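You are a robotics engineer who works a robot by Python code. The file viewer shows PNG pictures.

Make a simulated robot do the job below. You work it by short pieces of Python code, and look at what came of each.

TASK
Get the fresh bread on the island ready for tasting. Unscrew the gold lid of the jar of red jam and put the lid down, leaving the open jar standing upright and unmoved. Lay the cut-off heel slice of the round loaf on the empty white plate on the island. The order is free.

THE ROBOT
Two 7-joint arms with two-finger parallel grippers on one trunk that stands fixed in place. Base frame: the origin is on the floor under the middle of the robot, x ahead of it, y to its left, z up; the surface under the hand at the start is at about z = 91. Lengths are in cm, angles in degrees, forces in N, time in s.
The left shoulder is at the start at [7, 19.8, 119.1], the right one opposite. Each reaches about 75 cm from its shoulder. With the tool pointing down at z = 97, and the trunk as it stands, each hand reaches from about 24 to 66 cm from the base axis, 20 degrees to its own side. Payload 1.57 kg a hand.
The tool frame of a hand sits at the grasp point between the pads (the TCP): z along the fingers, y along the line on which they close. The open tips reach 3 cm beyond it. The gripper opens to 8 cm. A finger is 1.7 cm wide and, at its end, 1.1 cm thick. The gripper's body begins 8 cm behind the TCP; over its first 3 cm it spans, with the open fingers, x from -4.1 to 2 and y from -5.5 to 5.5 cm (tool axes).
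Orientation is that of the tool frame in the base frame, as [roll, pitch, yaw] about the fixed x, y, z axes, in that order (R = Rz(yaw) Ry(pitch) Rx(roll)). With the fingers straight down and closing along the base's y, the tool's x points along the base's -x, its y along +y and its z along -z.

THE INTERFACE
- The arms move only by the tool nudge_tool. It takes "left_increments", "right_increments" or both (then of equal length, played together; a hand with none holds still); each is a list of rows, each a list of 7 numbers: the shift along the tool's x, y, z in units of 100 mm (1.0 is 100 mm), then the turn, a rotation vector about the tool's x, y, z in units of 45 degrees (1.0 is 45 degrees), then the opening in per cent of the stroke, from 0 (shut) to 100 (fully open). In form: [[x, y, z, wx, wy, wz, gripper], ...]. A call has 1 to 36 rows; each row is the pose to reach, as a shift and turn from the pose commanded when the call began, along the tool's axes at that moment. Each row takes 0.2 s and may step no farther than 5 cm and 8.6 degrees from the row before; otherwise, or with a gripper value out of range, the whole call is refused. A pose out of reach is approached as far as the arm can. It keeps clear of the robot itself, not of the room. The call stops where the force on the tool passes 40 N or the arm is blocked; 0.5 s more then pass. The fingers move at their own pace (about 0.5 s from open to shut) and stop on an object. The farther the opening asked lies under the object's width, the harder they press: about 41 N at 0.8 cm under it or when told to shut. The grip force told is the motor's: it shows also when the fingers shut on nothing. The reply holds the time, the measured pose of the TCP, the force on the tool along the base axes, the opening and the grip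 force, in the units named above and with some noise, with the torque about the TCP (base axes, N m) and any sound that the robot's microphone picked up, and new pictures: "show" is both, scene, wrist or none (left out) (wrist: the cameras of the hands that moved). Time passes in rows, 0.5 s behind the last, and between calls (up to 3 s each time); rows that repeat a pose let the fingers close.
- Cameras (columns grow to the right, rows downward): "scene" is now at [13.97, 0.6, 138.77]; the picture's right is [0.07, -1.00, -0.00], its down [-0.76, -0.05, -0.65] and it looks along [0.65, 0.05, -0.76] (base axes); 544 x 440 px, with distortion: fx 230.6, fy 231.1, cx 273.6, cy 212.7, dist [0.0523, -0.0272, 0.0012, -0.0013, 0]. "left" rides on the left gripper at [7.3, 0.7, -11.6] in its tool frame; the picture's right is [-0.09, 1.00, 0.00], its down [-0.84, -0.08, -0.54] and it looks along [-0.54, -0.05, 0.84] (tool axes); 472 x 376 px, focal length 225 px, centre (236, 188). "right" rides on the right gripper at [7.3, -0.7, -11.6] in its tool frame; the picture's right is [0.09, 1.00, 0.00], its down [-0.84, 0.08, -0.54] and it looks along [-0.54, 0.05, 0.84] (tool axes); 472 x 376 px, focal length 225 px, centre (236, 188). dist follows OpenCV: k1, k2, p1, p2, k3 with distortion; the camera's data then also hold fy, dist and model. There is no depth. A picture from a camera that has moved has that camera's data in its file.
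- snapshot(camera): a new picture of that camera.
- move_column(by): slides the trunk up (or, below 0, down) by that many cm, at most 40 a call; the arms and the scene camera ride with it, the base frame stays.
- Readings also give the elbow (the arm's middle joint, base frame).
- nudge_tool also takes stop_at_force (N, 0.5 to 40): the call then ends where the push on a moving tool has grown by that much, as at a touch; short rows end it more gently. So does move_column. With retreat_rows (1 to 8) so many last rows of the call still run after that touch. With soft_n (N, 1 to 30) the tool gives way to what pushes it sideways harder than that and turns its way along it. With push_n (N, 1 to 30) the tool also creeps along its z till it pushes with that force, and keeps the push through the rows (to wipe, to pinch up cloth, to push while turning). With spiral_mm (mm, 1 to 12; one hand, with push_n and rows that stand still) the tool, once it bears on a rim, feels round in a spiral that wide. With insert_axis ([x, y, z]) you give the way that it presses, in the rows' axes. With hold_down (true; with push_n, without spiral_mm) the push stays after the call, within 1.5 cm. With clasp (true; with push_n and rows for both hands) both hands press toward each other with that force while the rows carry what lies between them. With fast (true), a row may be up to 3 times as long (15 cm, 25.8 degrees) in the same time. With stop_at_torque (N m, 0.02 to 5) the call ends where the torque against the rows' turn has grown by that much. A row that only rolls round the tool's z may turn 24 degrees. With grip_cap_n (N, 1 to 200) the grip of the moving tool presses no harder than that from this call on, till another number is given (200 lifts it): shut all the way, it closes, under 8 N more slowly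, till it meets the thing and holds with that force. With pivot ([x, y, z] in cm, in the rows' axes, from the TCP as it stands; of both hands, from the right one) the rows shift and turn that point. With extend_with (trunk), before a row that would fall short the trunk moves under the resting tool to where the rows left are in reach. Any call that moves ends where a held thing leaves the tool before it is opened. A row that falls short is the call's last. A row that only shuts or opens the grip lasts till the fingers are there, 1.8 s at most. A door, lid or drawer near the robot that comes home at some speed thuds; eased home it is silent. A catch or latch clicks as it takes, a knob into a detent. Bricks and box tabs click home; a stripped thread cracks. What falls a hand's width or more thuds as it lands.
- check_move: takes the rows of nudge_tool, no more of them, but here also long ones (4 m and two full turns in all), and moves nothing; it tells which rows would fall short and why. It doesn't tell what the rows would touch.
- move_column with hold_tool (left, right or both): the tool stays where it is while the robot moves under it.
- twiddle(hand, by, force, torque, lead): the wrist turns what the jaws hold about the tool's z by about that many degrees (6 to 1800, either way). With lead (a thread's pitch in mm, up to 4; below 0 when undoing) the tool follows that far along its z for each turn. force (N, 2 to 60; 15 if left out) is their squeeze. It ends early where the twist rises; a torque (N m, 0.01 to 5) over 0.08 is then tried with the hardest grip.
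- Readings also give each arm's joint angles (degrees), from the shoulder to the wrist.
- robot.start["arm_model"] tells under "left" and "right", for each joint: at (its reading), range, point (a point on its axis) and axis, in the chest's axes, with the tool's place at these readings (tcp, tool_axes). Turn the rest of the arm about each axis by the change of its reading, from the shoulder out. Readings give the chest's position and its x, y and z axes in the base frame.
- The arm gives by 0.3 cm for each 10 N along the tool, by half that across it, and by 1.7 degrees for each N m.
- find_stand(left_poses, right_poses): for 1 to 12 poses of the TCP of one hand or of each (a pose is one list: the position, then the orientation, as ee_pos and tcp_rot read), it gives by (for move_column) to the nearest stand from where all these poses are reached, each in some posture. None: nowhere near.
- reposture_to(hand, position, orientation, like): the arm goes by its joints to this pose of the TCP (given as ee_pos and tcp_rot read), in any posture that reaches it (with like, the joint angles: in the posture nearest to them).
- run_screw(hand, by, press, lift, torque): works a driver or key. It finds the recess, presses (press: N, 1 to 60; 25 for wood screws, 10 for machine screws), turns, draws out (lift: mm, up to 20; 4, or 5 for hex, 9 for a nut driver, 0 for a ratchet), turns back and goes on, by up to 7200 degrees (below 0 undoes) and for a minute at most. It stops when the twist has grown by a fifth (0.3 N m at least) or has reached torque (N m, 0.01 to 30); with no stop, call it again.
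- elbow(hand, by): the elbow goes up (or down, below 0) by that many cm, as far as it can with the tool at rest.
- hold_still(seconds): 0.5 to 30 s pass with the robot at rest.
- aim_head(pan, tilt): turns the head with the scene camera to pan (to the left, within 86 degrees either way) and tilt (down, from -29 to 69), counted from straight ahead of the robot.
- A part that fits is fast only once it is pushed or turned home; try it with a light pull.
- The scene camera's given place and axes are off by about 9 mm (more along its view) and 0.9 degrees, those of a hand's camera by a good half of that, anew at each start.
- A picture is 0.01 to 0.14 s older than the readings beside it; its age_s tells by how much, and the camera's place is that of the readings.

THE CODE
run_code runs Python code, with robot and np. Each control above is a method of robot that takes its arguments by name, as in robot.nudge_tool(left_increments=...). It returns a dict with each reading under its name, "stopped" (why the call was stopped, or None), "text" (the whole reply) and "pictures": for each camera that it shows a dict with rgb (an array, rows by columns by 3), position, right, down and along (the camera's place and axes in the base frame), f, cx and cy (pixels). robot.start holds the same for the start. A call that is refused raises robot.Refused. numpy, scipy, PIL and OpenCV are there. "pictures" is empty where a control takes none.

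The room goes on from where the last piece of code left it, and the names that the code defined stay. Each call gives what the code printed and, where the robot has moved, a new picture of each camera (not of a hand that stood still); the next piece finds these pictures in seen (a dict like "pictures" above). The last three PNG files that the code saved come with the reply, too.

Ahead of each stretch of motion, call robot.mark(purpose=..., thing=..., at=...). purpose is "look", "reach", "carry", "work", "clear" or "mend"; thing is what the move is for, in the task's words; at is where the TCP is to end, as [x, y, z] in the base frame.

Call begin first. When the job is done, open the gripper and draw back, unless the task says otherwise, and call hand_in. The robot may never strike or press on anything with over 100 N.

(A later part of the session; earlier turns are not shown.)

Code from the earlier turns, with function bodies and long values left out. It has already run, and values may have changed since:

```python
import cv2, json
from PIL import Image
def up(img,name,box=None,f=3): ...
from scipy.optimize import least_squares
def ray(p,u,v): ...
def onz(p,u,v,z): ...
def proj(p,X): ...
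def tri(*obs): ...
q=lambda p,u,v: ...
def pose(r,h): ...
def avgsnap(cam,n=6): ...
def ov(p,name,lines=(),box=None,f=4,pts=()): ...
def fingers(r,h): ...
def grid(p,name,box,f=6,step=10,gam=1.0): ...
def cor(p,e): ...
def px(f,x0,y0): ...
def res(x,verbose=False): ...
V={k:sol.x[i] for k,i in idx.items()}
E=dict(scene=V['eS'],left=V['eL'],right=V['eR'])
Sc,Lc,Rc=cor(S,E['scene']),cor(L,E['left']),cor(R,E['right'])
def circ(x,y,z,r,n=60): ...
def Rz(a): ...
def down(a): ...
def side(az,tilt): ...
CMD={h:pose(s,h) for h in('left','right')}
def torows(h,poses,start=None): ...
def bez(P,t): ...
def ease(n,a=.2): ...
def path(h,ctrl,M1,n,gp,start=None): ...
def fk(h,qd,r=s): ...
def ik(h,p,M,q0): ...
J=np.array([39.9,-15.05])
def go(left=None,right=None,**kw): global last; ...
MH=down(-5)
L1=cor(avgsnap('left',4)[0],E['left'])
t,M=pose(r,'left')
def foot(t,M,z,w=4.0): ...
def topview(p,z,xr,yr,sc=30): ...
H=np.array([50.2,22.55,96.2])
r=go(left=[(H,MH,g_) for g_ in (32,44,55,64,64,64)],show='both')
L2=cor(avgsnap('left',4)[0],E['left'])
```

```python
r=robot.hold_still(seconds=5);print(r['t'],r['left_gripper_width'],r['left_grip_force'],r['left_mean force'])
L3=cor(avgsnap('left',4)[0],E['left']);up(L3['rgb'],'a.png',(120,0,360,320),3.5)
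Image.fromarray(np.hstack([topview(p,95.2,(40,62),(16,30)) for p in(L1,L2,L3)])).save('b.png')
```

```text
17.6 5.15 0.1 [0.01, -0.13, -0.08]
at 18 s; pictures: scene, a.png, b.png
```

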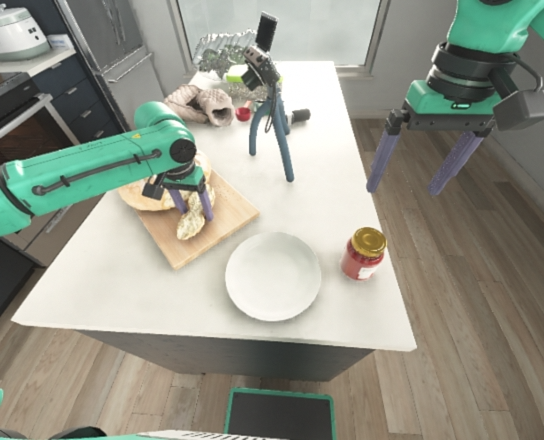

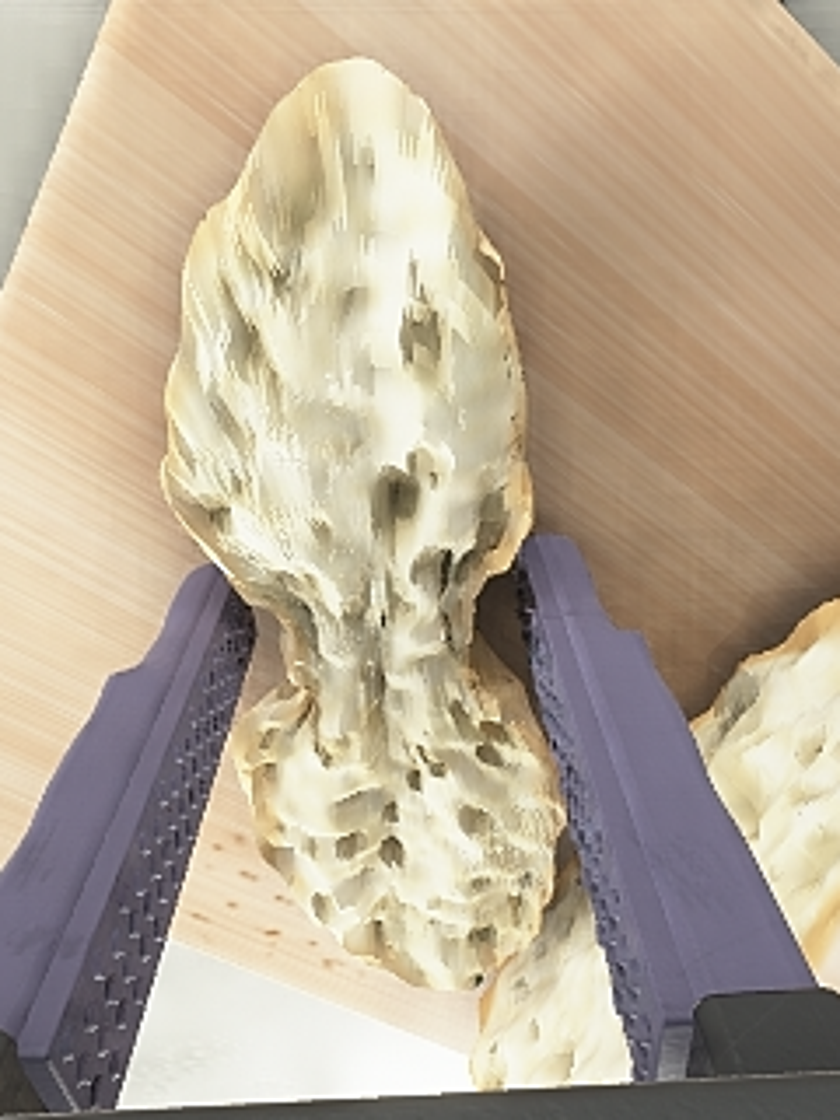

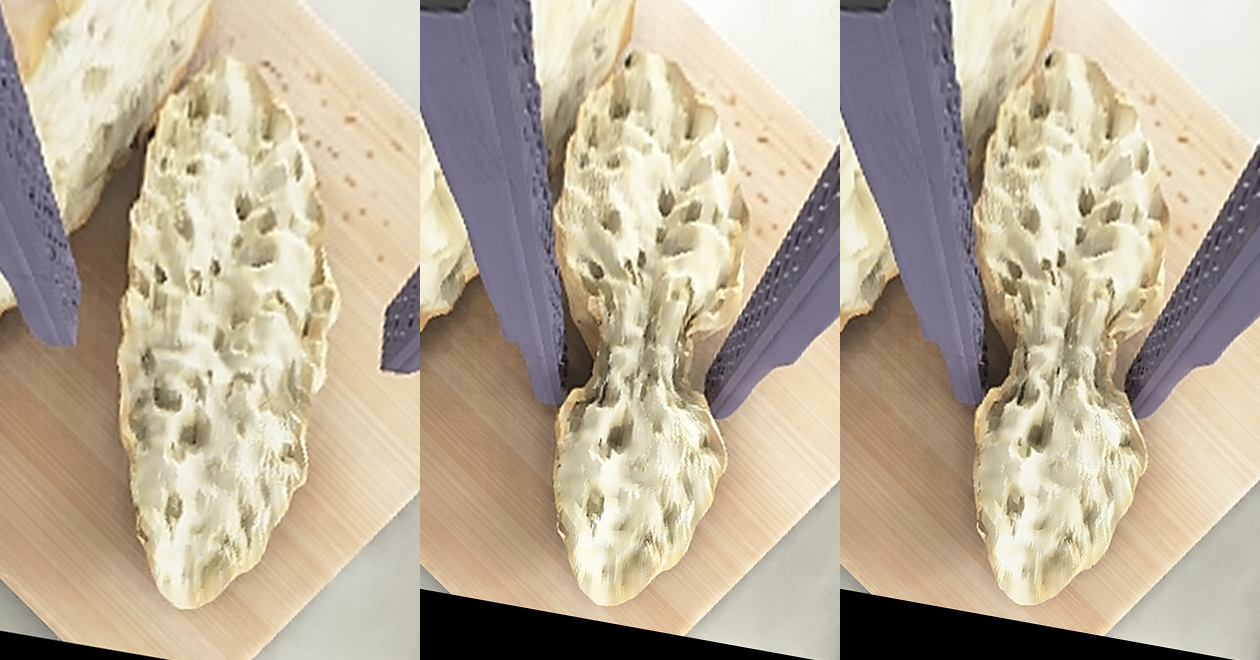

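```python
r=go(left=[(H,MH,g_) for g_ in (45,30,30)],grip_cap_n=3,show='wrist')
```

```text
t: 19.9
left_ee_pos: [50.11, 22.54, 96.34]
left_tcp_rot: [179.8, -0.1, 174.8]
left_wrist_force: [0.1, 0.2, 0.9]
left_mean force: [-0.23, -0.11, 0.17]
left_torque: [0.0, 0.0, -0.03]
left_gripper_width: 2.84
left_grip_force: 2.3
left_joint angles: [91.7, 52.5, -94.5, 100.7, 90.2, -86.7, 42.9]
left_elbow: [24.22, 38.1, 119.11]
right_ee_pos: [41.77, -16.83, 115.37]
right_tcp_rot: [180.0, -0.1, -180.0]
right_wrist_force: [0.3, 0.1, 0.7]
right_mean force: [-0.06, 0.09, 0.14]
right_torque: [0.0, -0.01, 0.03]
right_gripper_width: 7.99
right_grip_force: 0.1
right_joint angles: [103.1, 47.9, -74.1, 88.2, -81.2, 115.6, -136.4]
right_elbow: [25.21, -36.89, 123.87]
left joints allow a turn about the tool's z of: [210.0, -130.0]
trunk travel left (down, up): [-76.4, 17.6]
chest position: [0.34, 0.02, 118.8]
chest axes: [[1.0, 0.0, -0.0028], [0.0, 1.0, -0.0002], [0.0028, 0.0002, 1.0]]
head pan, tilt: [4.1, 49.4]
at 20 s; pictures: scene, left
```

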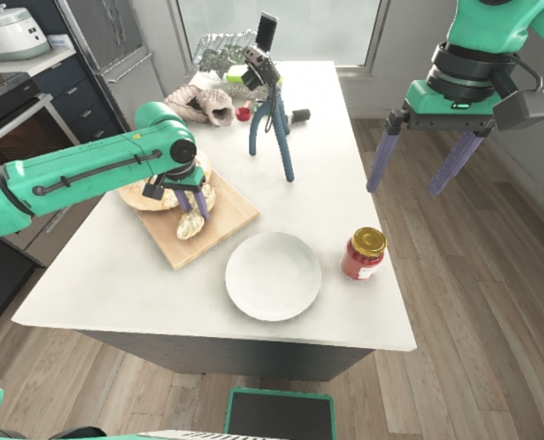

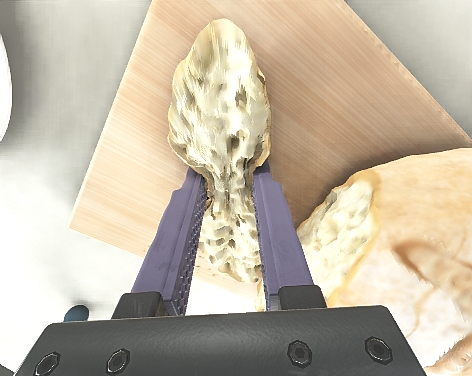

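```python
PL=np.array([36.0,3.2,95.3]);MP=down(-30)
robot.mark(purpose='carry',thing='heel slice onto the white plate',at=PL.tolist())
r=go(left=path('left',[[50.0,22.3,98.5],[49.0,21.0,100.2]],down(-6),6,30),show='both')
```

```text
t: 21.3
left_ee_pos: [48.76, 20.95, 100.44]
left_tcp_rot: [179.8, 0.0, 173.7]
left_wrist_force: [-0.2, 0.6, -0.9]
left_torque: [-0.01, -0.03, 0.0]
left_gripper_width: 2.79
left_grip_force: 1.7
left_joint angles: [95.3, 52.9, -91.2, 104.8, 93.6, -92.1, 45.7]
left_elbow: [24.14, 37.87, 120.66]
right_ee_pos: [41.76, -16.83, 115.38]
right_tcp_rot: [180.0, -0.1, -180.0]
right_wrist_force: [-0.4, -0.4, -0.3]
right_torque: [-0.01, 0.0, -0.04]
right_gripper_width: 7.99
right_grip_force: 0.0
right_joint angles: [103.1, 47.9, -74.1, 88.2, -81.2, 115.6, -136.4]
right_elbow: [25.21, -36.89, 123.87]
left joints allow a turn about the tool's z of: [210.0, -120.0]
trunk travel left (down, up): [-76.4, 17.6]
chest position: [0.34, 0.01, 118.8]
chest axes: [[1.0, 0.0, -0.0028], [0.0, 1.0, -0.0001], [0.0028, 0.0001, 1.0]]
head pan, tilt: [4.1, 49.4]
at 21 s; pictures: scene, left
```

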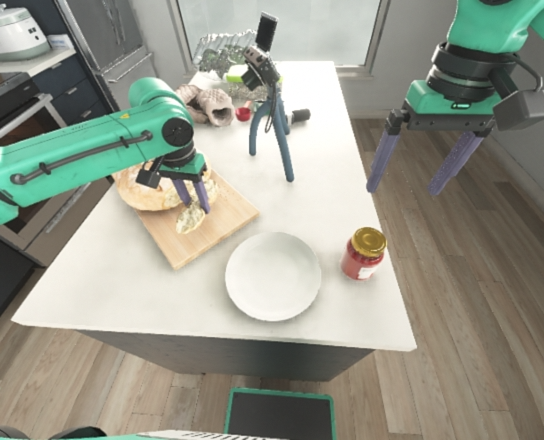

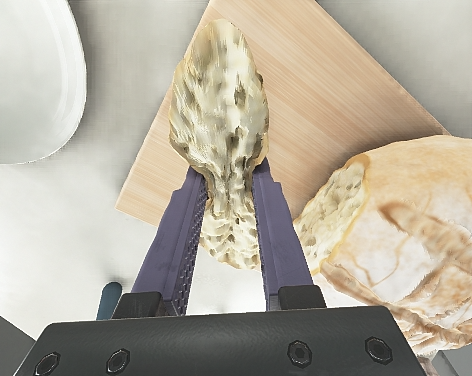

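```python
r=go(left=path('left',[[45,15,102],[36.2,3.2,102],[36.2,3.2,97.5]],MP,14,30),show='both')
L4=cor(avgsnap('left',4)[0],E['left']);S4=cor(avgsnap('scene',4)[0],E['scene'])
pl=V['pl']
ov(L4,'a.png',[circ(*pl)],None,2.5,pts=[[pl[0],pl[1],95.5]]);ov(S4,'b.png',[circ(*pl)],(200,180,400,340),6)
```

```text
t: 24.8
left_ee_pos: [36.1, 3.08, 97.64]
left_tcp_rot: [-179.9, 0.2, 150.1]
left_wrist_force: [-0.2, 0.1, 0.2]
left_torque: [0.01, 0.02, -0.03]
left_gripper_width: 2.53
left_grip_force: 2.8
left_joint angles: [93.7, 35.8, -93.8, 129.2, 91.0, -86.7, 63.4]
left_elbow: [29.09, 32.22, 120.09]
right_ee_pos: [41.75, -16.86, 115.33]
right_tcp_rot: [180.0, -0.1, 179.9]
right_wrist_force: [0.3, 0.3, -0.2]
right_torque: [0.01, 0.02, 0.0]
right_gripper_width: 7.99
right_grip_force: 0.0
right_joint angles: [102.8, 48.1, -74.1, 88.6, -81.3, 115.4, -136.3]
right_elbow: [25.02, -36.56, 123.96]
left joints allow a turn about the tool's z of: [230.0, -110.0]
trunk travel left (down, up): [-76.4, 17.6]
chest position: [0.39, -0.01, 118.95]
chest axes: [[1.0, 0.0, -0.0027], [0.0, 1.0, 0.0003], [0.0027, -0.0003, 1.0]]
head pan, tilt: [4.1, 49.4]
at 25 s; pictures: scene, left, a.png, b.png
```

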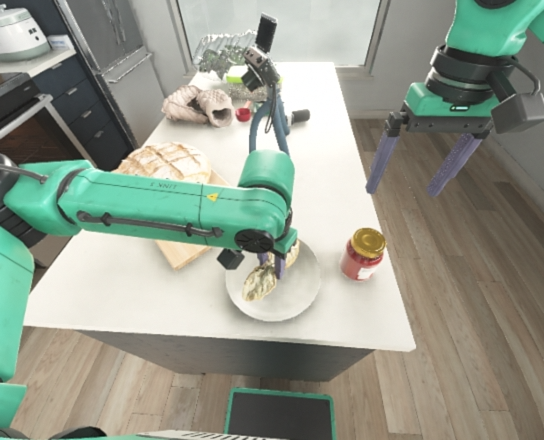

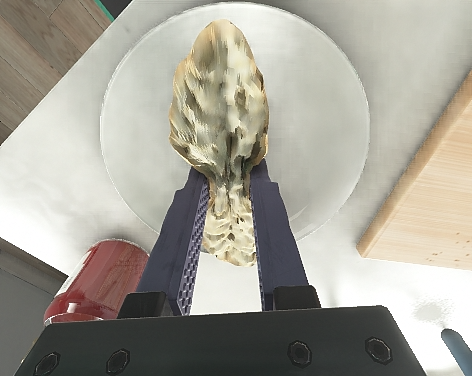

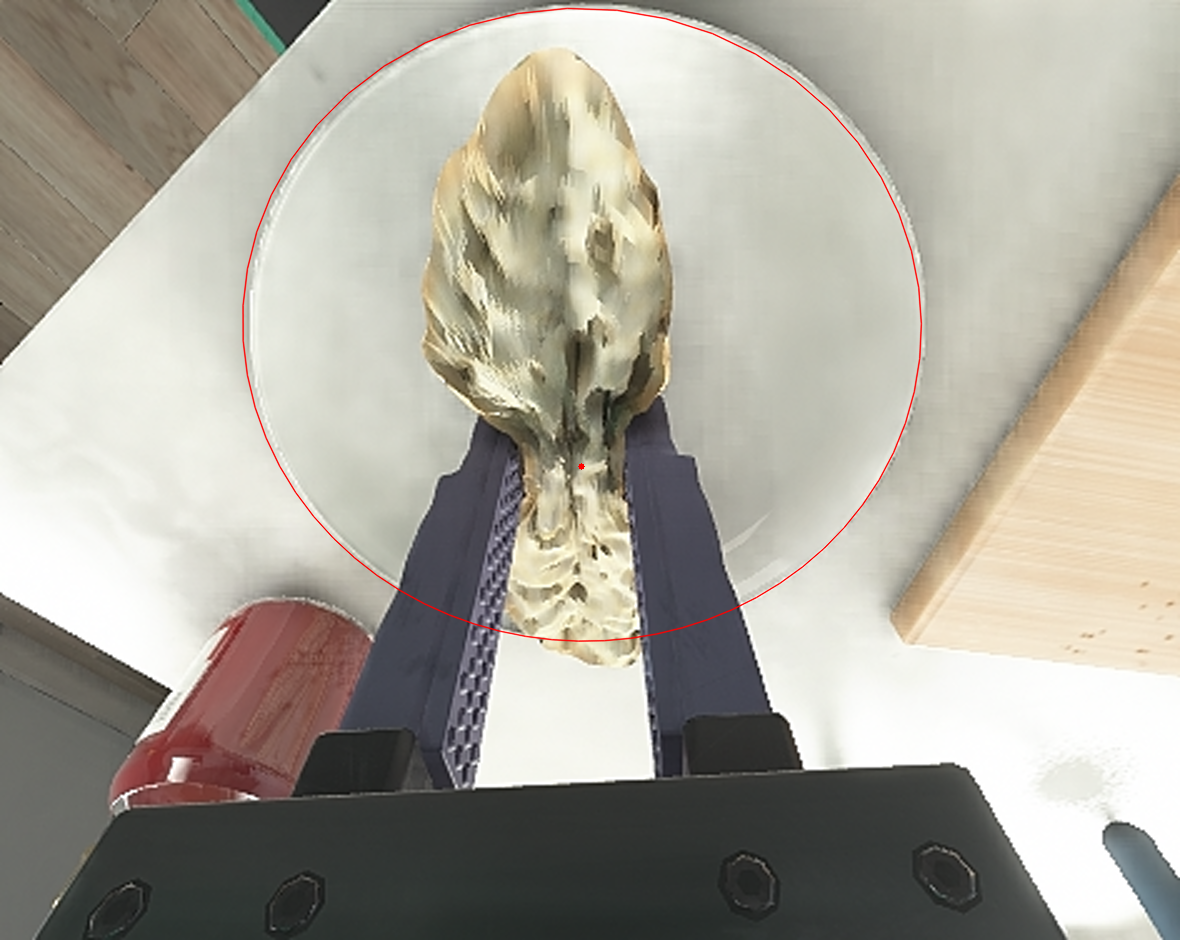

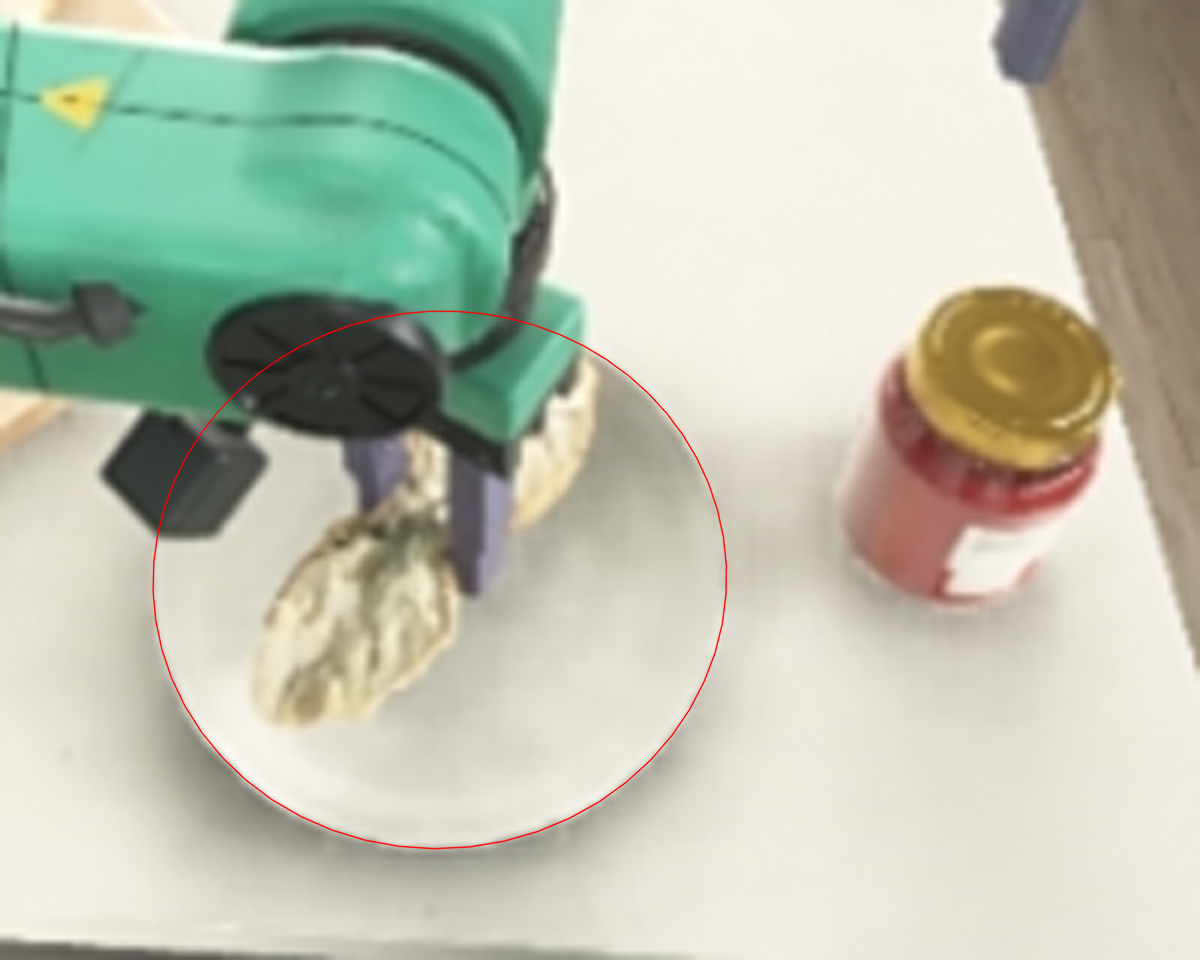

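```python
PL=np.array([36.2,3.45,95.1])
r=go(left=path('left',[PL],MP,4,30),stop_at_force=3,show='both')
```

```text
t: 26.1
left_ee_pos: [35.99, 3.43, 95.24]
left_tcp_rot: [-179.9, 0.2, 150.1]
left_wrist_force: [0.6, -0.3, 1.3]
left_torque: [0.01, 0.0, 0.01]
left_gripper_width: 2.53
left_grip_force: 2.1
left_joint angles: [91.1, 36.1, -96.6, 129.4, 86.6, -84.7, 63.4]
left_elbow: [28.76, 32.25, 118.85]
right_ee_pos: [41.73, -16.87, 115.33]
right_tcp_rot: [180.0, -0.1, -180.0]
right_wrist_force: [-0.6, 0.2, 0.2]
right_torque: [0.0, 0.05, 0.02]
right_gripper_width: 7.99
right_grip_force: 0.0
right_joint angles: [102.8, 48.1, -74.1, 88.6, -81.3, 115.3, -136.3]
right_elbow: [25.02, -36.56, 123.96]
left joints allow a turn about the tool's z of: [230.0, -110.0]
trunk travel left (down, up): [-76.4, 17.6]
chest position: [0.37, -0.03, 118.95]
chest axes: [[1.0, 0.0, -0.0026], [0.0, 1.0, 0.0004], [0.0026, -0.0004, 1.0]]
head pan, tilt: [4.1, 49.4]
at 26 s; pictures: scene, left
```

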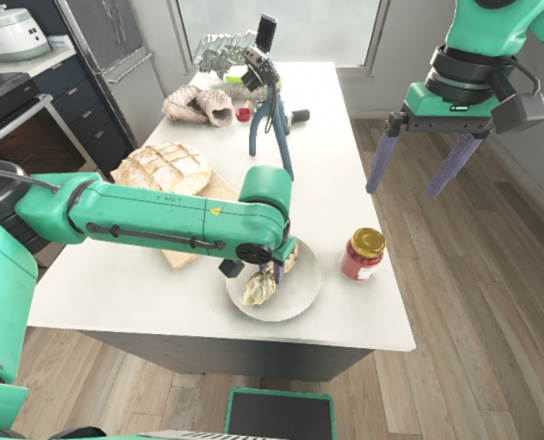

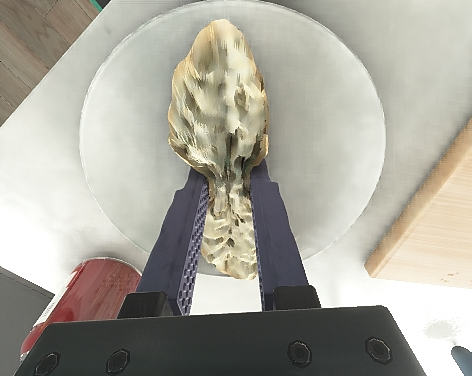

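```python
UPL=np.array([36.4,3.2,102.5])
robot.mark(purpose='clear',thing='heel slice on the white plate',at=UPL.tolist())
r=go(left=[(PL,MP,60),(PL,MP,85),(PL+[0,0,.2],MP,90)]+[(bez([PL,PL+[0,0,4],UPL],t),MP,100) for t in (.12,.35,.62,.87,1)],show='both')
```

```text
t: 29.2
left_ee_pos: [36.3, 3.31, 102.65]
left_tcp_rot: [-179.9, 0.1, 150.1]
left_wrist_force: [-0.7, 0.5, -0.8]
left_torque: [0.0, 0.01, -0.01]
left_gripper_width: 7.98
left_grip_force: 0.1
left_joint angles: [97.5, 35.5, -86.6, 127.7, 99.5, -92.3, 62.7]
left_elbow: [28.84, 32.11, 122.07]
right_ee_pos: [41.74, -16.88, 115.32]
right_tcp_rot: [180.0, -0.1, -180.0]
right_wrist_force: [0.0, -0.7, 0.6]
right_torque: [-0.01, 0.01, 0.0]
right_gripper_width: 7.99
right_grip_force: 0.0
right_joint angles: [102.8, 48.1, -74.1, 88.6, -81.3, 115.3, -136.3]
right_elbow: [25.02, -36.56, 123.96]
left joints allow a turn about the tool's z of: [230.0, -110.0]
trunk travel left (down, up): [-76.4, 17.6]
chest position: [0.38, -0.03, 118.95]
chest axes: [[1.0, 0.0, -0.0027], [0.0, 1.0, 0.0004], [0.0027, -0.0004, 1.0]]
head pan, tilt: [4.1, 49.4]
at 29 s; pictures: scene, left
```

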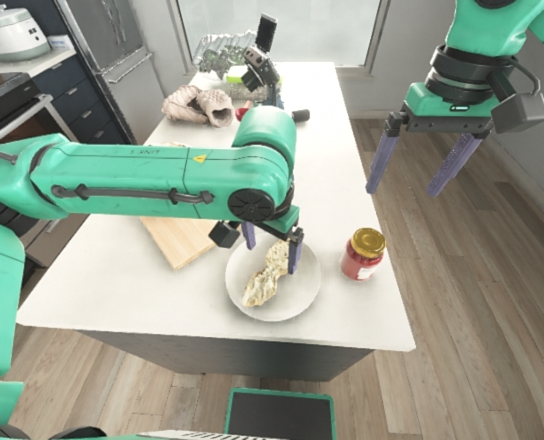

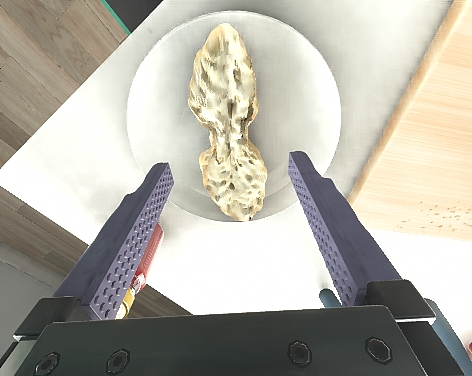

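```python
MS=side(72,12);G=np.r_[J,95.3];PRE=G-MS[:,2]*10
n=24
pr=path('right',[[PRE[0]+2,PRE[1]-3,115],[PRE[0]-1,PRE[1]-3,100],PRE],MS,n,100)
p0=CMD['left'][0]
plft=[(bez([p0,[36.8,2,108],[38,-4,109]],t),down(-30-160*t),100) for t in ease(n)]
import itertools
def box(x,y,z): return np.array(list(itertools.product(np.linspace(*x,4),np.linspace(*y,6),np.linspace(*z,6))))
HAND=np.r_[box((-.85,.85),(4,5.5),(-8,3)),box((-.85,.85),(-5.5,-4),(-8,3)),box((-4.1,2),(-5.5,5.5),(-11,-8)),box((-5,5),(-5,5),(-25,-11)),box((5,10),(-3,3),(-15,-10))]
for p,M,_ in pr[::2]+[pr[-1],(G,MS,0)]:
    W=p+HAND@M.T;dj=np.hypot(np.maximum(np.linalg.norm(W[:,:2]-J,axis=1)-3.55,0),np.maximum(W[:,2]-101.7,0)).min()
    print(p,round(dj,1),round(W[:,2].min()-91,1))
MLID=down(-250)
print(robot.check_move(left_increments=torows('left',plft+[([*J,108],MLID,100),([*J,103.3],MLID,100)]+[([*J,103.3],down(a),70) for a in(-170,-90,-10,70)]),right_increments=torows('right',pr+[(G,MS,100)]*6))['text'])
```

```text
[ 41.69 -17.01 115.33] 10.7 21.3
[ 41.32 -18.31 115.19] 10.7 20.8
[ 40.58 -20.55 114.46] 10.3 19.6
[ 39.72 -22.69 112.94] 9.2 17.6
[ 38.91 -24.26 110.89] 7.7 15.2
[ 38.18 -25.31 108.49] 6.1 12.8
[ 37.57 -25.9  105.92] 4.8 10.4
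[ 37.1  -26.08 103.37] 3.9 8.3
[ 36.79 -25.89 101.02] 3.9 6.6
[ 36.68 -25.39  99.06] 4.1 5.4
[ 36.76 -24.77  97.85] 4.2 4.5
[ 36.86 -24.4   97.42] 4.2 3.8
[ 36.88 -24.35  97.38] 4.2 3.8
[ 39.9  -15.05  95.3 ] 0.5 1.7
every row is in reach
at 29 s; pictures: scene
```

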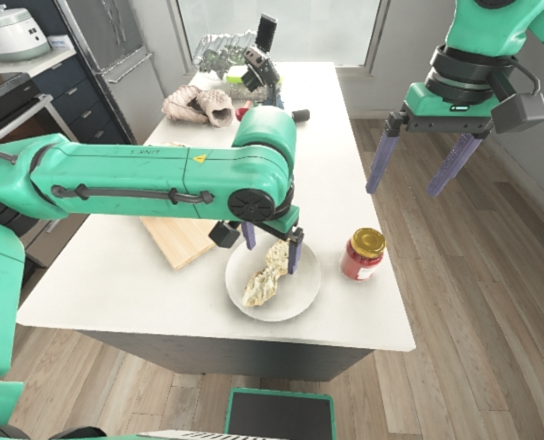

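```python
robot.mark(purpose='reach',thing='jar of red jam (right hand to hold it, left toward its gold lid)',at=G.tolist())
r=go(left=plft,right=pr,show='both',grip_cap_n=200)
R5=cor(avgsnap('right',4)[0],E['right']);L5=cor(avgsnap('left',4)[0],E['left'])
jar=lambda J:[circ(*J,101.65,2.95),circ(*J,100.2,2.95),circ(*J,98.5,3.55),circ(*J,91.3,3.55)]
ov(R5,'a.png',jar(J),(120,20,360,300),4);ov(L5,'b.png',jar(J),None,2.5)
```

```text
t: 35.1
left_ee_pos: [37.75, -4.04, 109.0]
left_tcp_rot: [-179.9, -0.2, -10.1]
left_wrist_force: [0.1, -0.2, 0.1]
left_torque: [0.02, 0.01, -0.01]
left_gripper_width: 7.98
left_grip_force: 0.1
left_joint angles: [100.5, 17.2, -77.9, 109.0, 104.4, -100.7, -95.8]
left_elbow: [31.24, 24.72, 124.06]
right_ee_pos: [36.81, -24.29, 97.45]
right_tcp_rot: [179.3, -78.1, 72.6]
right_wrist_force: [0.2, -0.7, 0.3]
right_torque: [0.0, 0.0, -0.02]
right_gripper_width: 7.99
right_grip_force: 0.0
right_joint angles: [61.6, 97.2, -107.8, 106.0, 2.7, 59.7, -135.8]
right_elbow: [6.24, -44.98, 118.74]
left joints allow a turn about the tool's z of: [70.0, -300.0]
right joints allow a turn about the tool's z of: [310.0, -40.0]
trunk travel left (down, up): [-76.4, 17.6]
chest position: [0.32, -0.13, 119.06]
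chest axes: [[1.0, 0.0, -0.002], [0.0, 1.0, 0.0014], [0.002, -0.0014, 1.0]]
head pan, tilt: [4.1, 49.4]
at 35 s; pictures: scene, right, left, a.png, b.png
```

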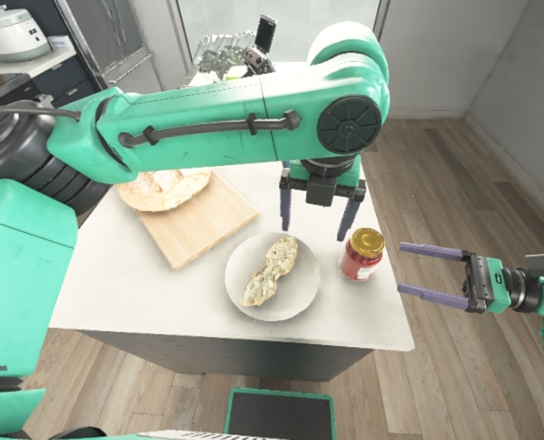

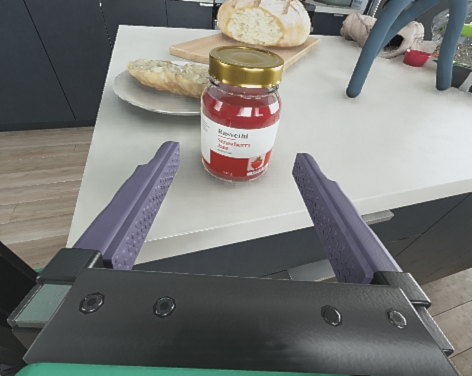

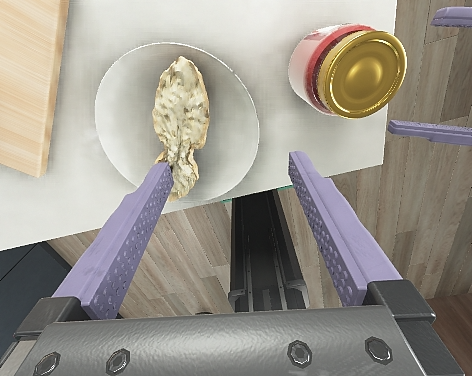

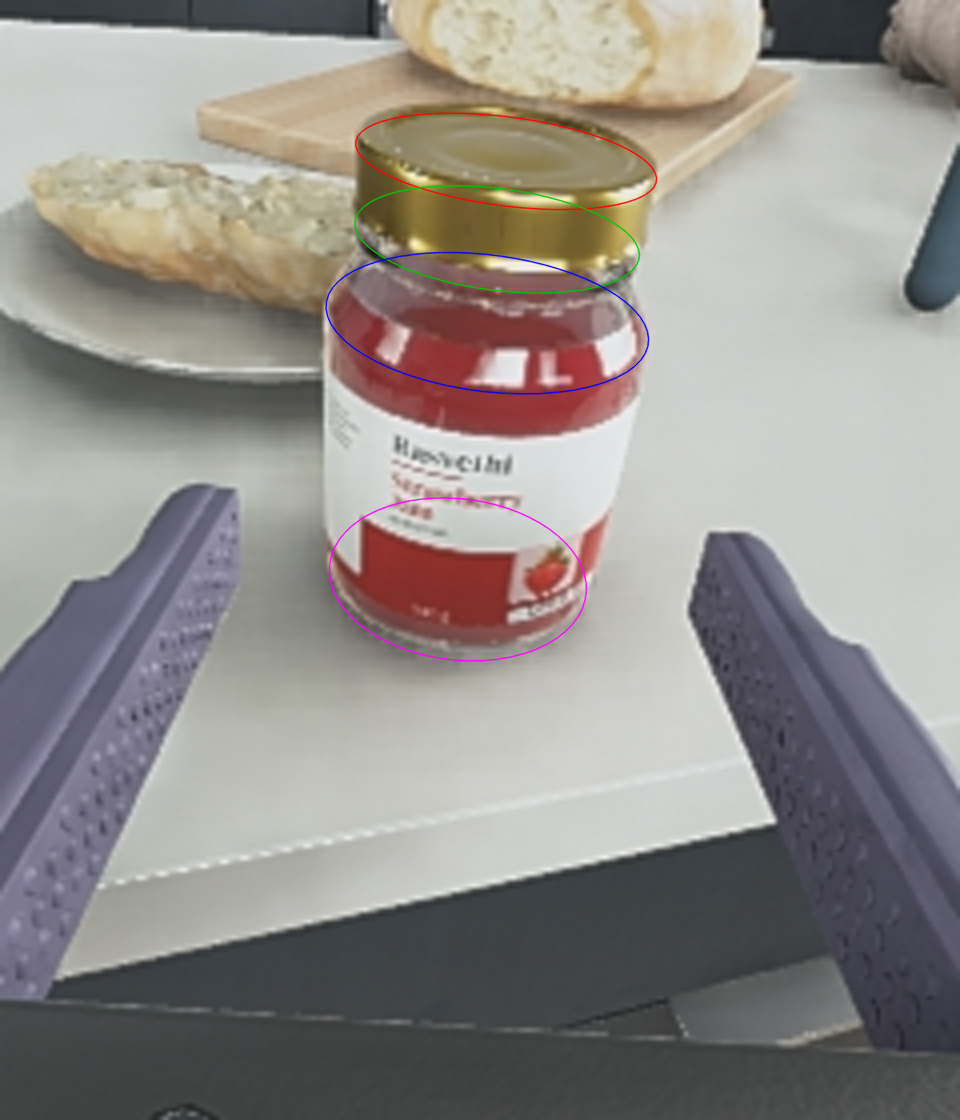

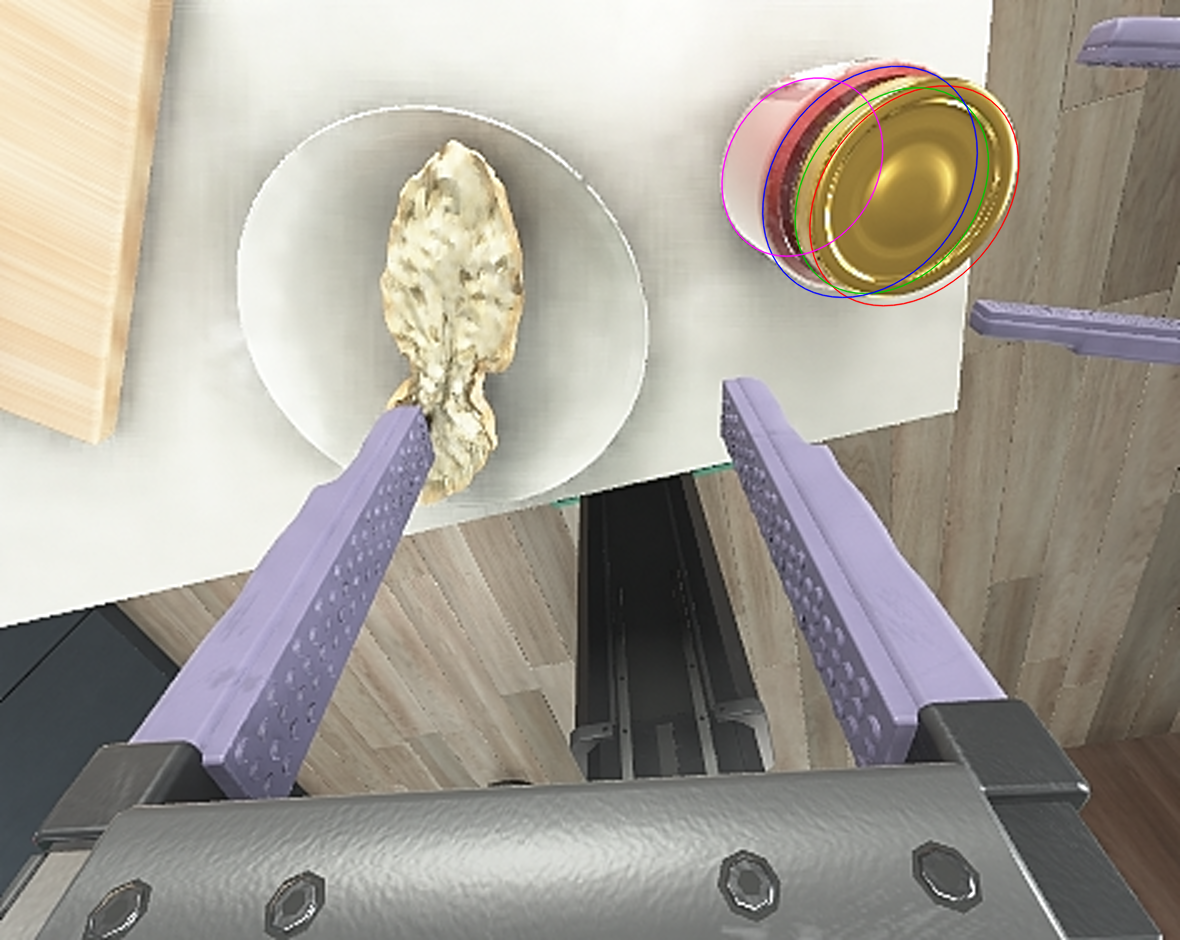

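```python
J=np.array([39.98,-15.05])
G=np.r_[J,95.2]-MS[:,2]*0.5
n=12
pr=path('right',[G],MS,n,100)
p0=CMD['left'][0];OV=np.array([40.25,-15.05,107.5])
plft=[(bez([p0,[39.8,-13,109],OV],t),down(-190-62*t),100) for t in ease(n)]
r=go(left=plft,right=pr,show='both',stop_at_force=8)
R6=cor(avgsnap('right',4)[0],E['right']);L6=cor(avgsnap('left',4)[0],E['left'])
jar=lambda J:[circ(*J,101.85,2.95),circ(*J,100.5,2.95),circ(*J,97.5,3.55),circ(*J,91.5,3.55)]
ov(R6,'a.png',jar(J),(100,0,380,300),3.5);ov(L6,'b.png',jar(J),(120,40,360,260),4)
```

```text
t: 40.7
left_ee_pos: [40.16, -14.99, 107.5]
left_tcp_rot: [179.9, 0.3, -72.2]
left_wrist_force: [-0.2, 0.7, -0.4]
left_torque: [0.02, 0.02, -0.01]
left_gripper_width: 7.98
left_grip_force: 0.1
left_joint angles: [98.1, -9.9, -79.2, 77.8, 95.8, -101.0, -163.1]
left_elbow: [30.75, 12.76, 122.87]
right_ee_pos: [40.0, -15.57, 95.42]
right_tcp_rot: [179.2, -78.1, 72.7]
right_wrist_force: [-0.5, 0.1, 0.4]
right_torque: [0.0, -0.01, 0.02]
right_gripper_width: 7.99
right_grip_force: 0.0
right_joint angles: [59.7, 85.0, -106.8, 111.9, 9.0, 42.5, -140.6]
right_elbow: [10.77, -44.39, 116.05]
left joints allow a turn about the tool's z of: [0.0, -340.0]
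right joints allow a turn about the tool's z of: [310.0, -30.0]
trunk travel left (down, up): [-76.4, 17.6]
chest position: [0.29, -0.26, 119.03]
chest axes: [[1.0, 0.0, -0.0023], [0.0, 1.0, 0.0017], [0.0023, -0.0017, 1.0]]
head pan, tilt: [4.1, 49.4]
at 41 s; pictures: scene, right, left, a.png, b.png
```

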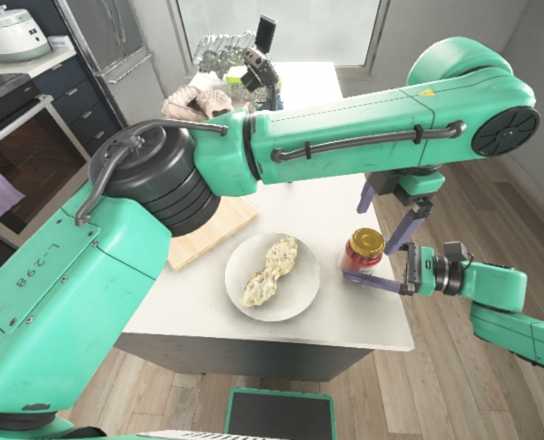

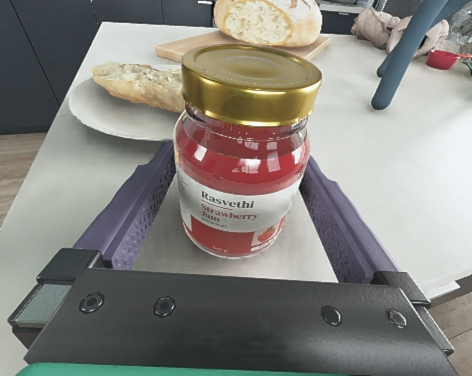

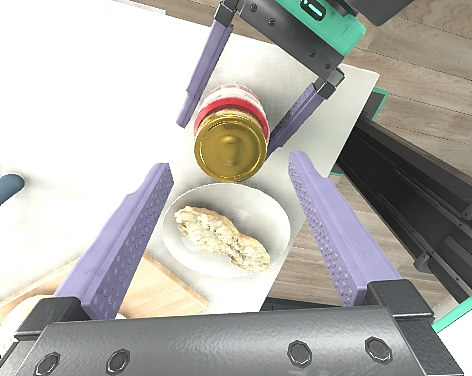

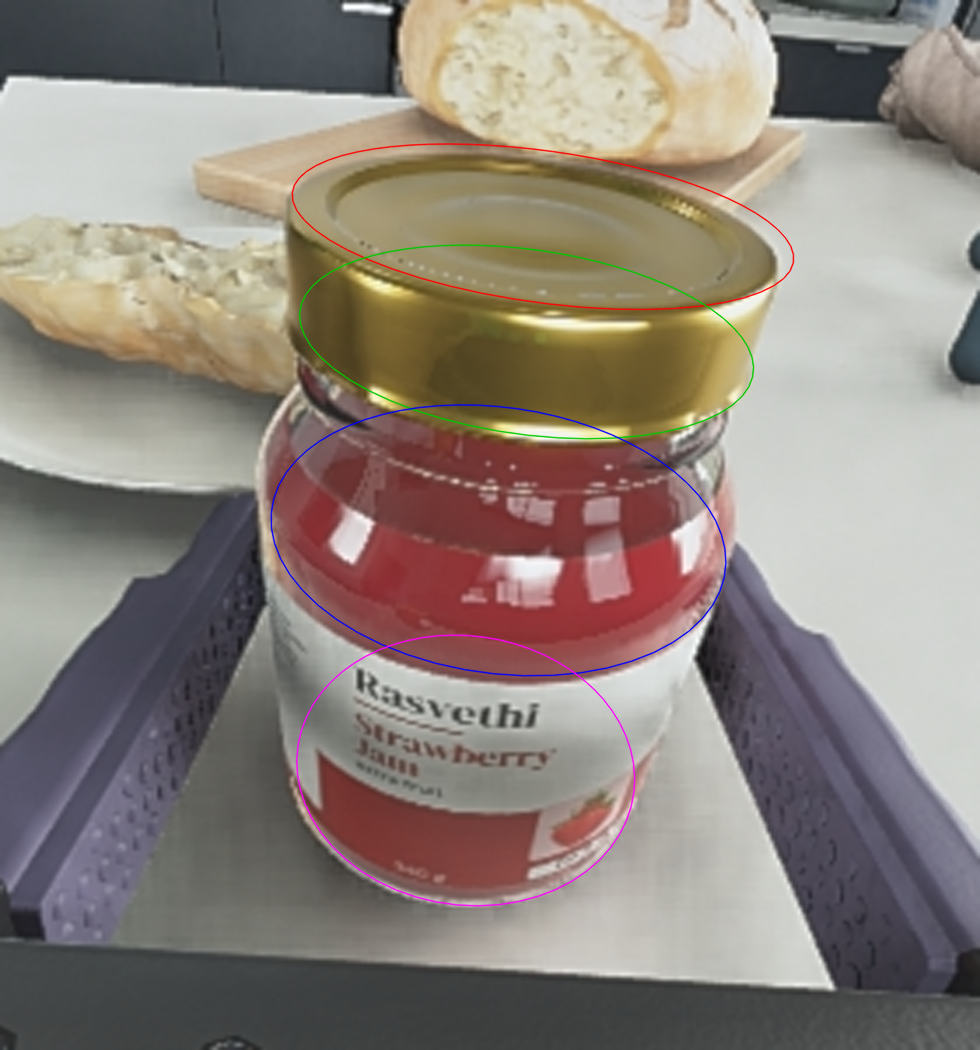

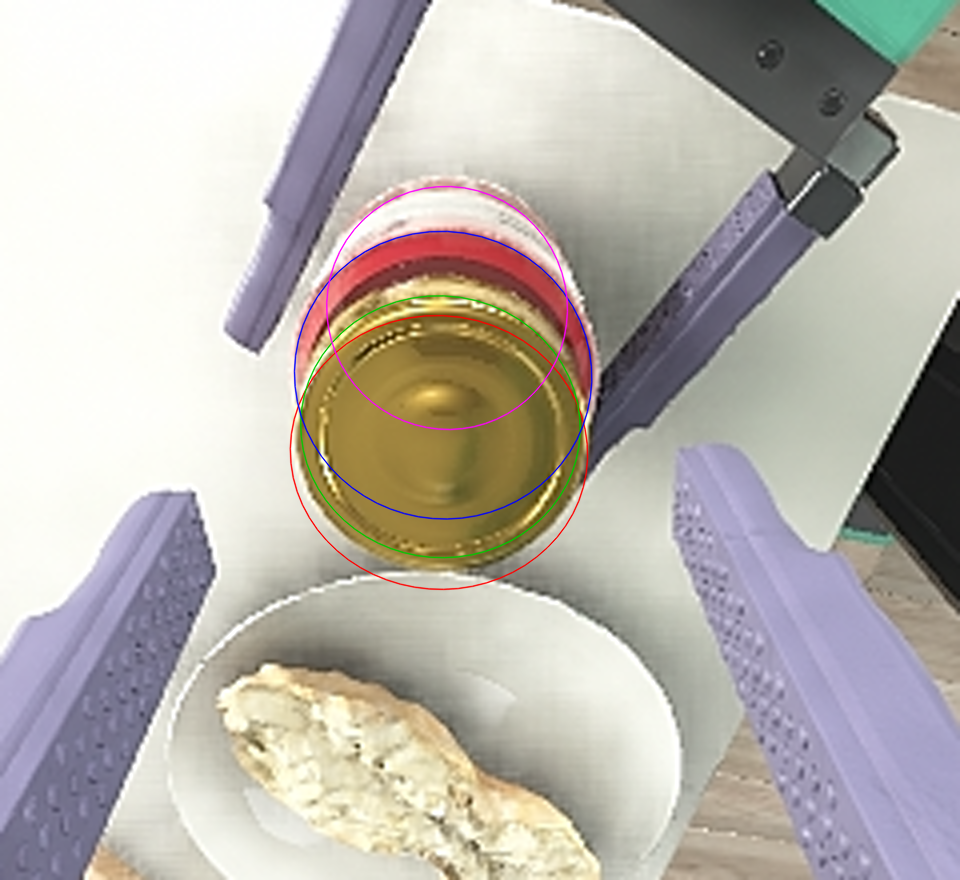

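```python
A0=-252
LG=np.array([40.1,-15.25,103.3])
robot.mark(purpose='reach',thing='gold lid of the jar, with the jar held',at=LG.tolist())
G=G+MS[:,1]*-0.08
pr=[(G,MS,g_) for g_ in (95,90,86,80,72,60)]
r=go(left=path('left',[LG+[0,0,2],LG],down(A0),6,100),right=pr,show='both')
R7=cor(avgsnap('right',4)[0],E['right']);L7=cor(avgsnap('left',4)[0],E['left'])
ov(R7,'a.png',jar(J)[:2]+fingers(r,'left'),(60,0,440,300),3.5);ov(L7,'b.png',jar(J)[:2]+fingers(r,'left'),(120,60,360,280),4)
```

```text
t: 42.3
left_ee_pos: [39.91, -15.34, 103.37]
left_tcp_rot: [179.9, 0.3, -72.2]
left_wrist_force: [0.0, 1.2, -0.3]
left_torque: [0.0, -0.01, -0.04]
left_gripper_width: 7.98
left_grip_force: 0.0
left_joint angles: [93.5, -9.1, -83.1, 80.6, 92.3, -97.0, -162.0]
left_elbow: [30.93, 13.06, 120.74]
right_ee_pos: [39.75, -15.48, 95.48]
right_tcp_rot: [179.6, -78.1, 72.3]
right_wrist_force: [0.0, 0.0, 0.0]
right_torque: [-0.02, -0.01, 0.03]
right_gripper_width: 6.96
right_grip_force: 40.7
right_joint angles: [59.7, 85.2, -106.8, 112.2, 9.0, 42.4, -140.7]
right_elbow: [10.77, -44.39, 116.05]
left joints allow a turn about the tool's z of: [10.0, -340.0]
right joints allow a turn about the tool's z of: [310.0, -30.0]
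trunk travel left (down, up): [-76.4, 17.6]
chest position: [0.29, -0.26, 119.03]
chest axes: [[1.0, 0.0, -0.0023], [0.0, 1.0, 0.0017], [0.0023, -0.0017, 1.0]]
head pan, tilt: [4.1, 49.4]
at 42 s; pictures: scene, right, left, a.png, b.png
```

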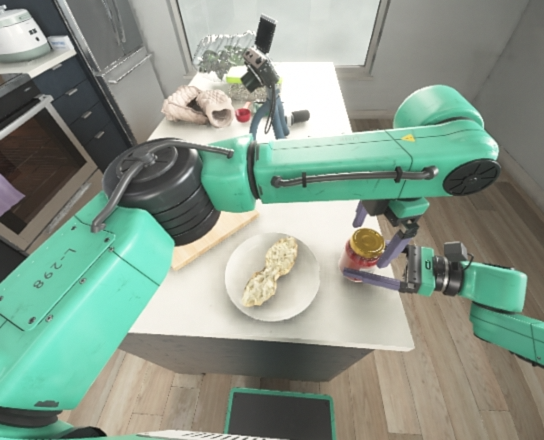

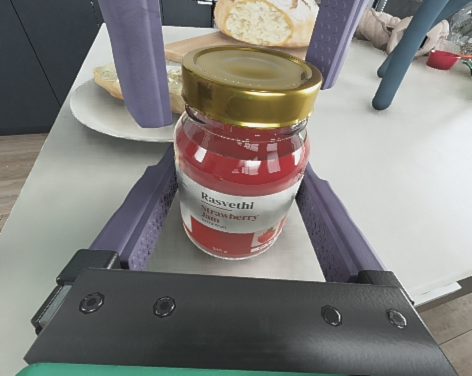

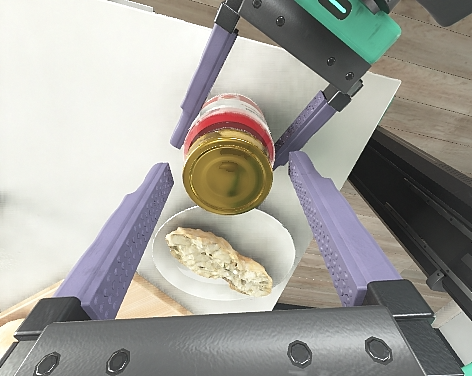

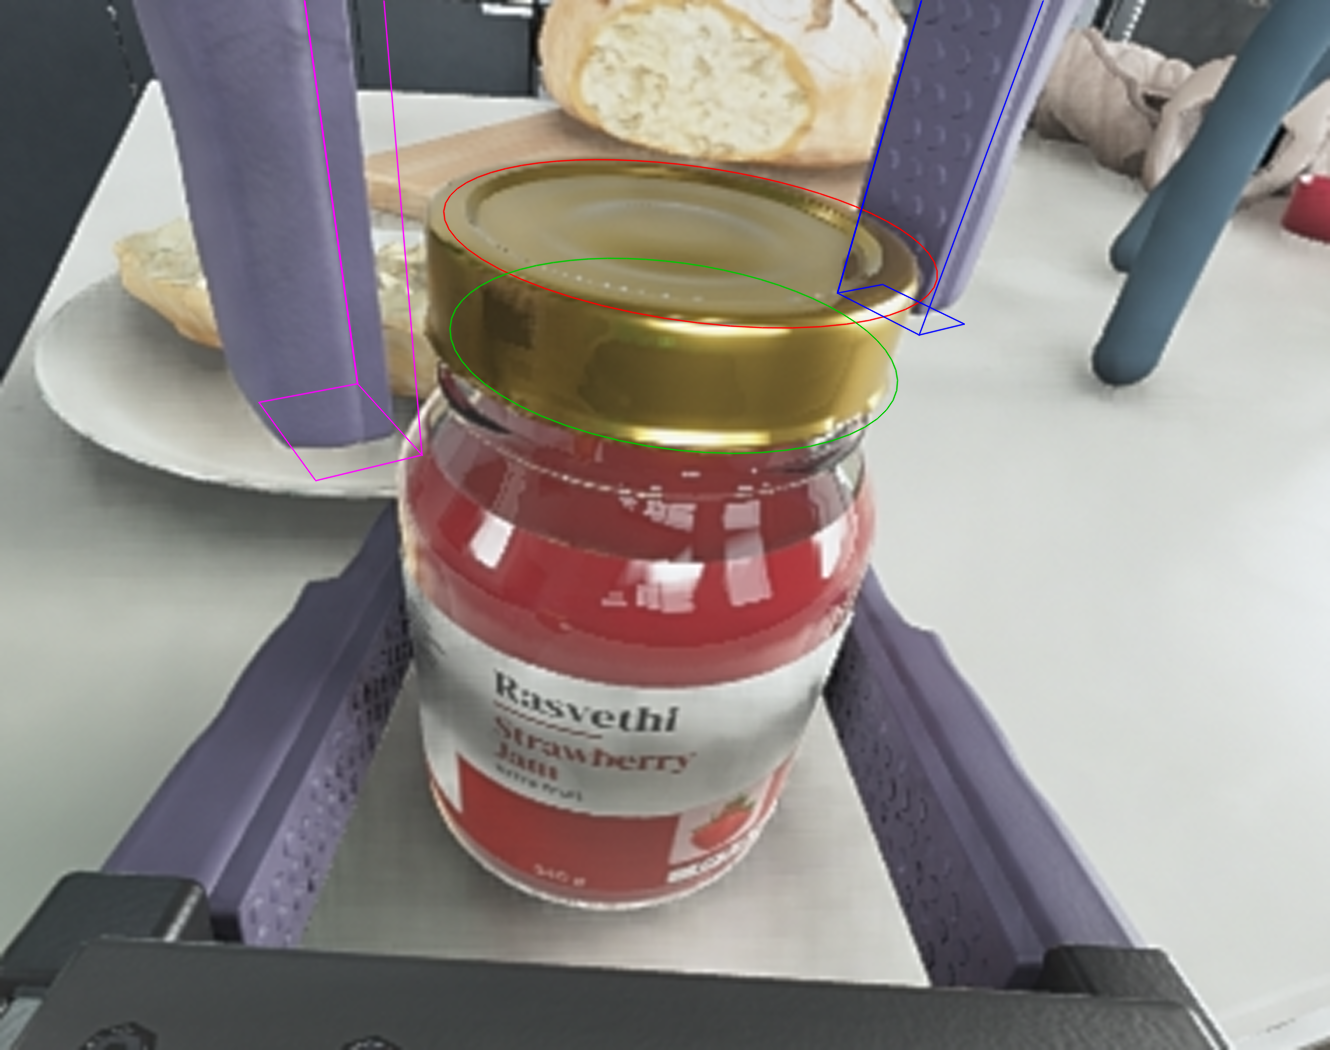

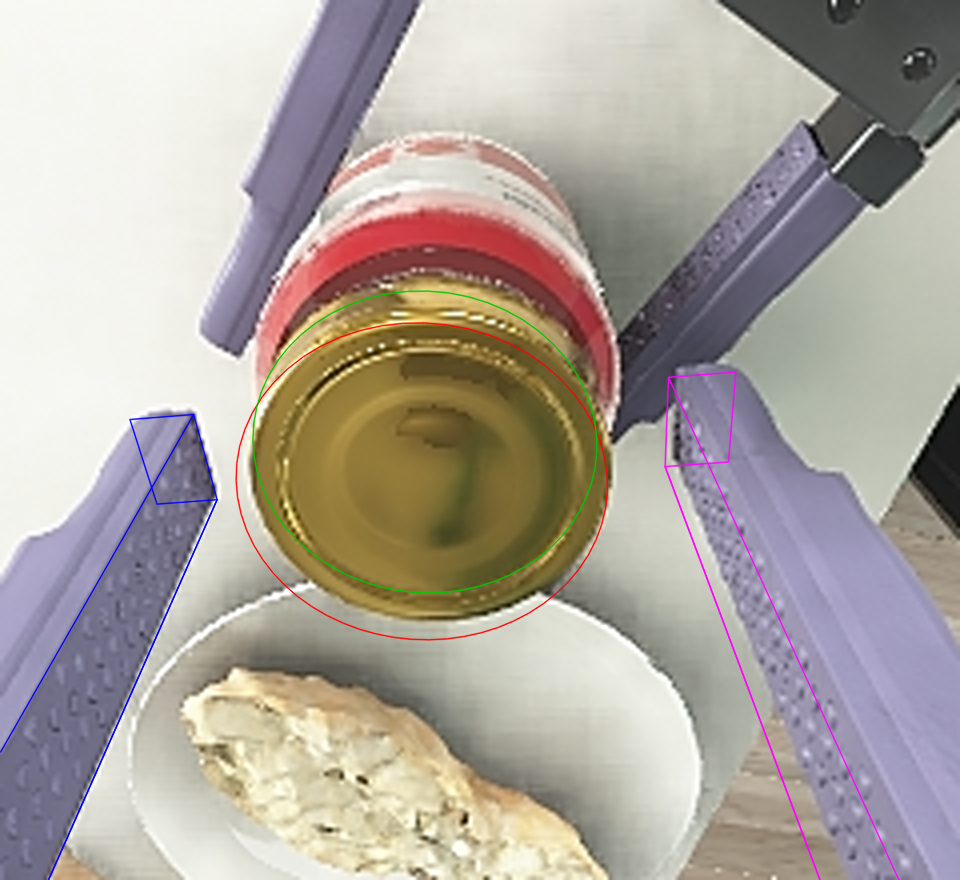

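```python
img=L7['rgb'].astype(float)
uv=px(4,120,60)((251,460),(608,470),(430,620),(300,566),(560,568),(360,607),(500,604),(262,515),(595,525),(265,405),(595,405))
t,M=pose(r,'left')
for z in (101.2,101.5,101.85):
    P=np.array([onz(L7,*u,z)[:2] for u in uv])
    o=least_squares(lambda c:np.linalg.norm(P-c[:2],axis=1)-c[2],[40,-15,3]);print(z,o.x,M.T@(np.r_[o.x[:2],z]-t),np.abs(o.fun).max())
# left tips as seen by the right camera
print(proj(R7,t+M@[.81,4.13,3]),px(3.5,60,0)((392,436)))
```

```text
101.2 [ 39.87 -15.03   2.95] [-0.3  -0.06  2.17] 0.055766003540298925
101.5 [ 39.89 -15.2    2.88] [-0.13 -0.03  1.87] 0.054467526290639334
101.85 [ 39.93 -15.41   2.8 ] [0.08 0.   1.52] 0.05295262704561088
[[175.95 129.84]] [[171.64 124.21]]
at 42 s; pictures: none, as the robot has not moved
```

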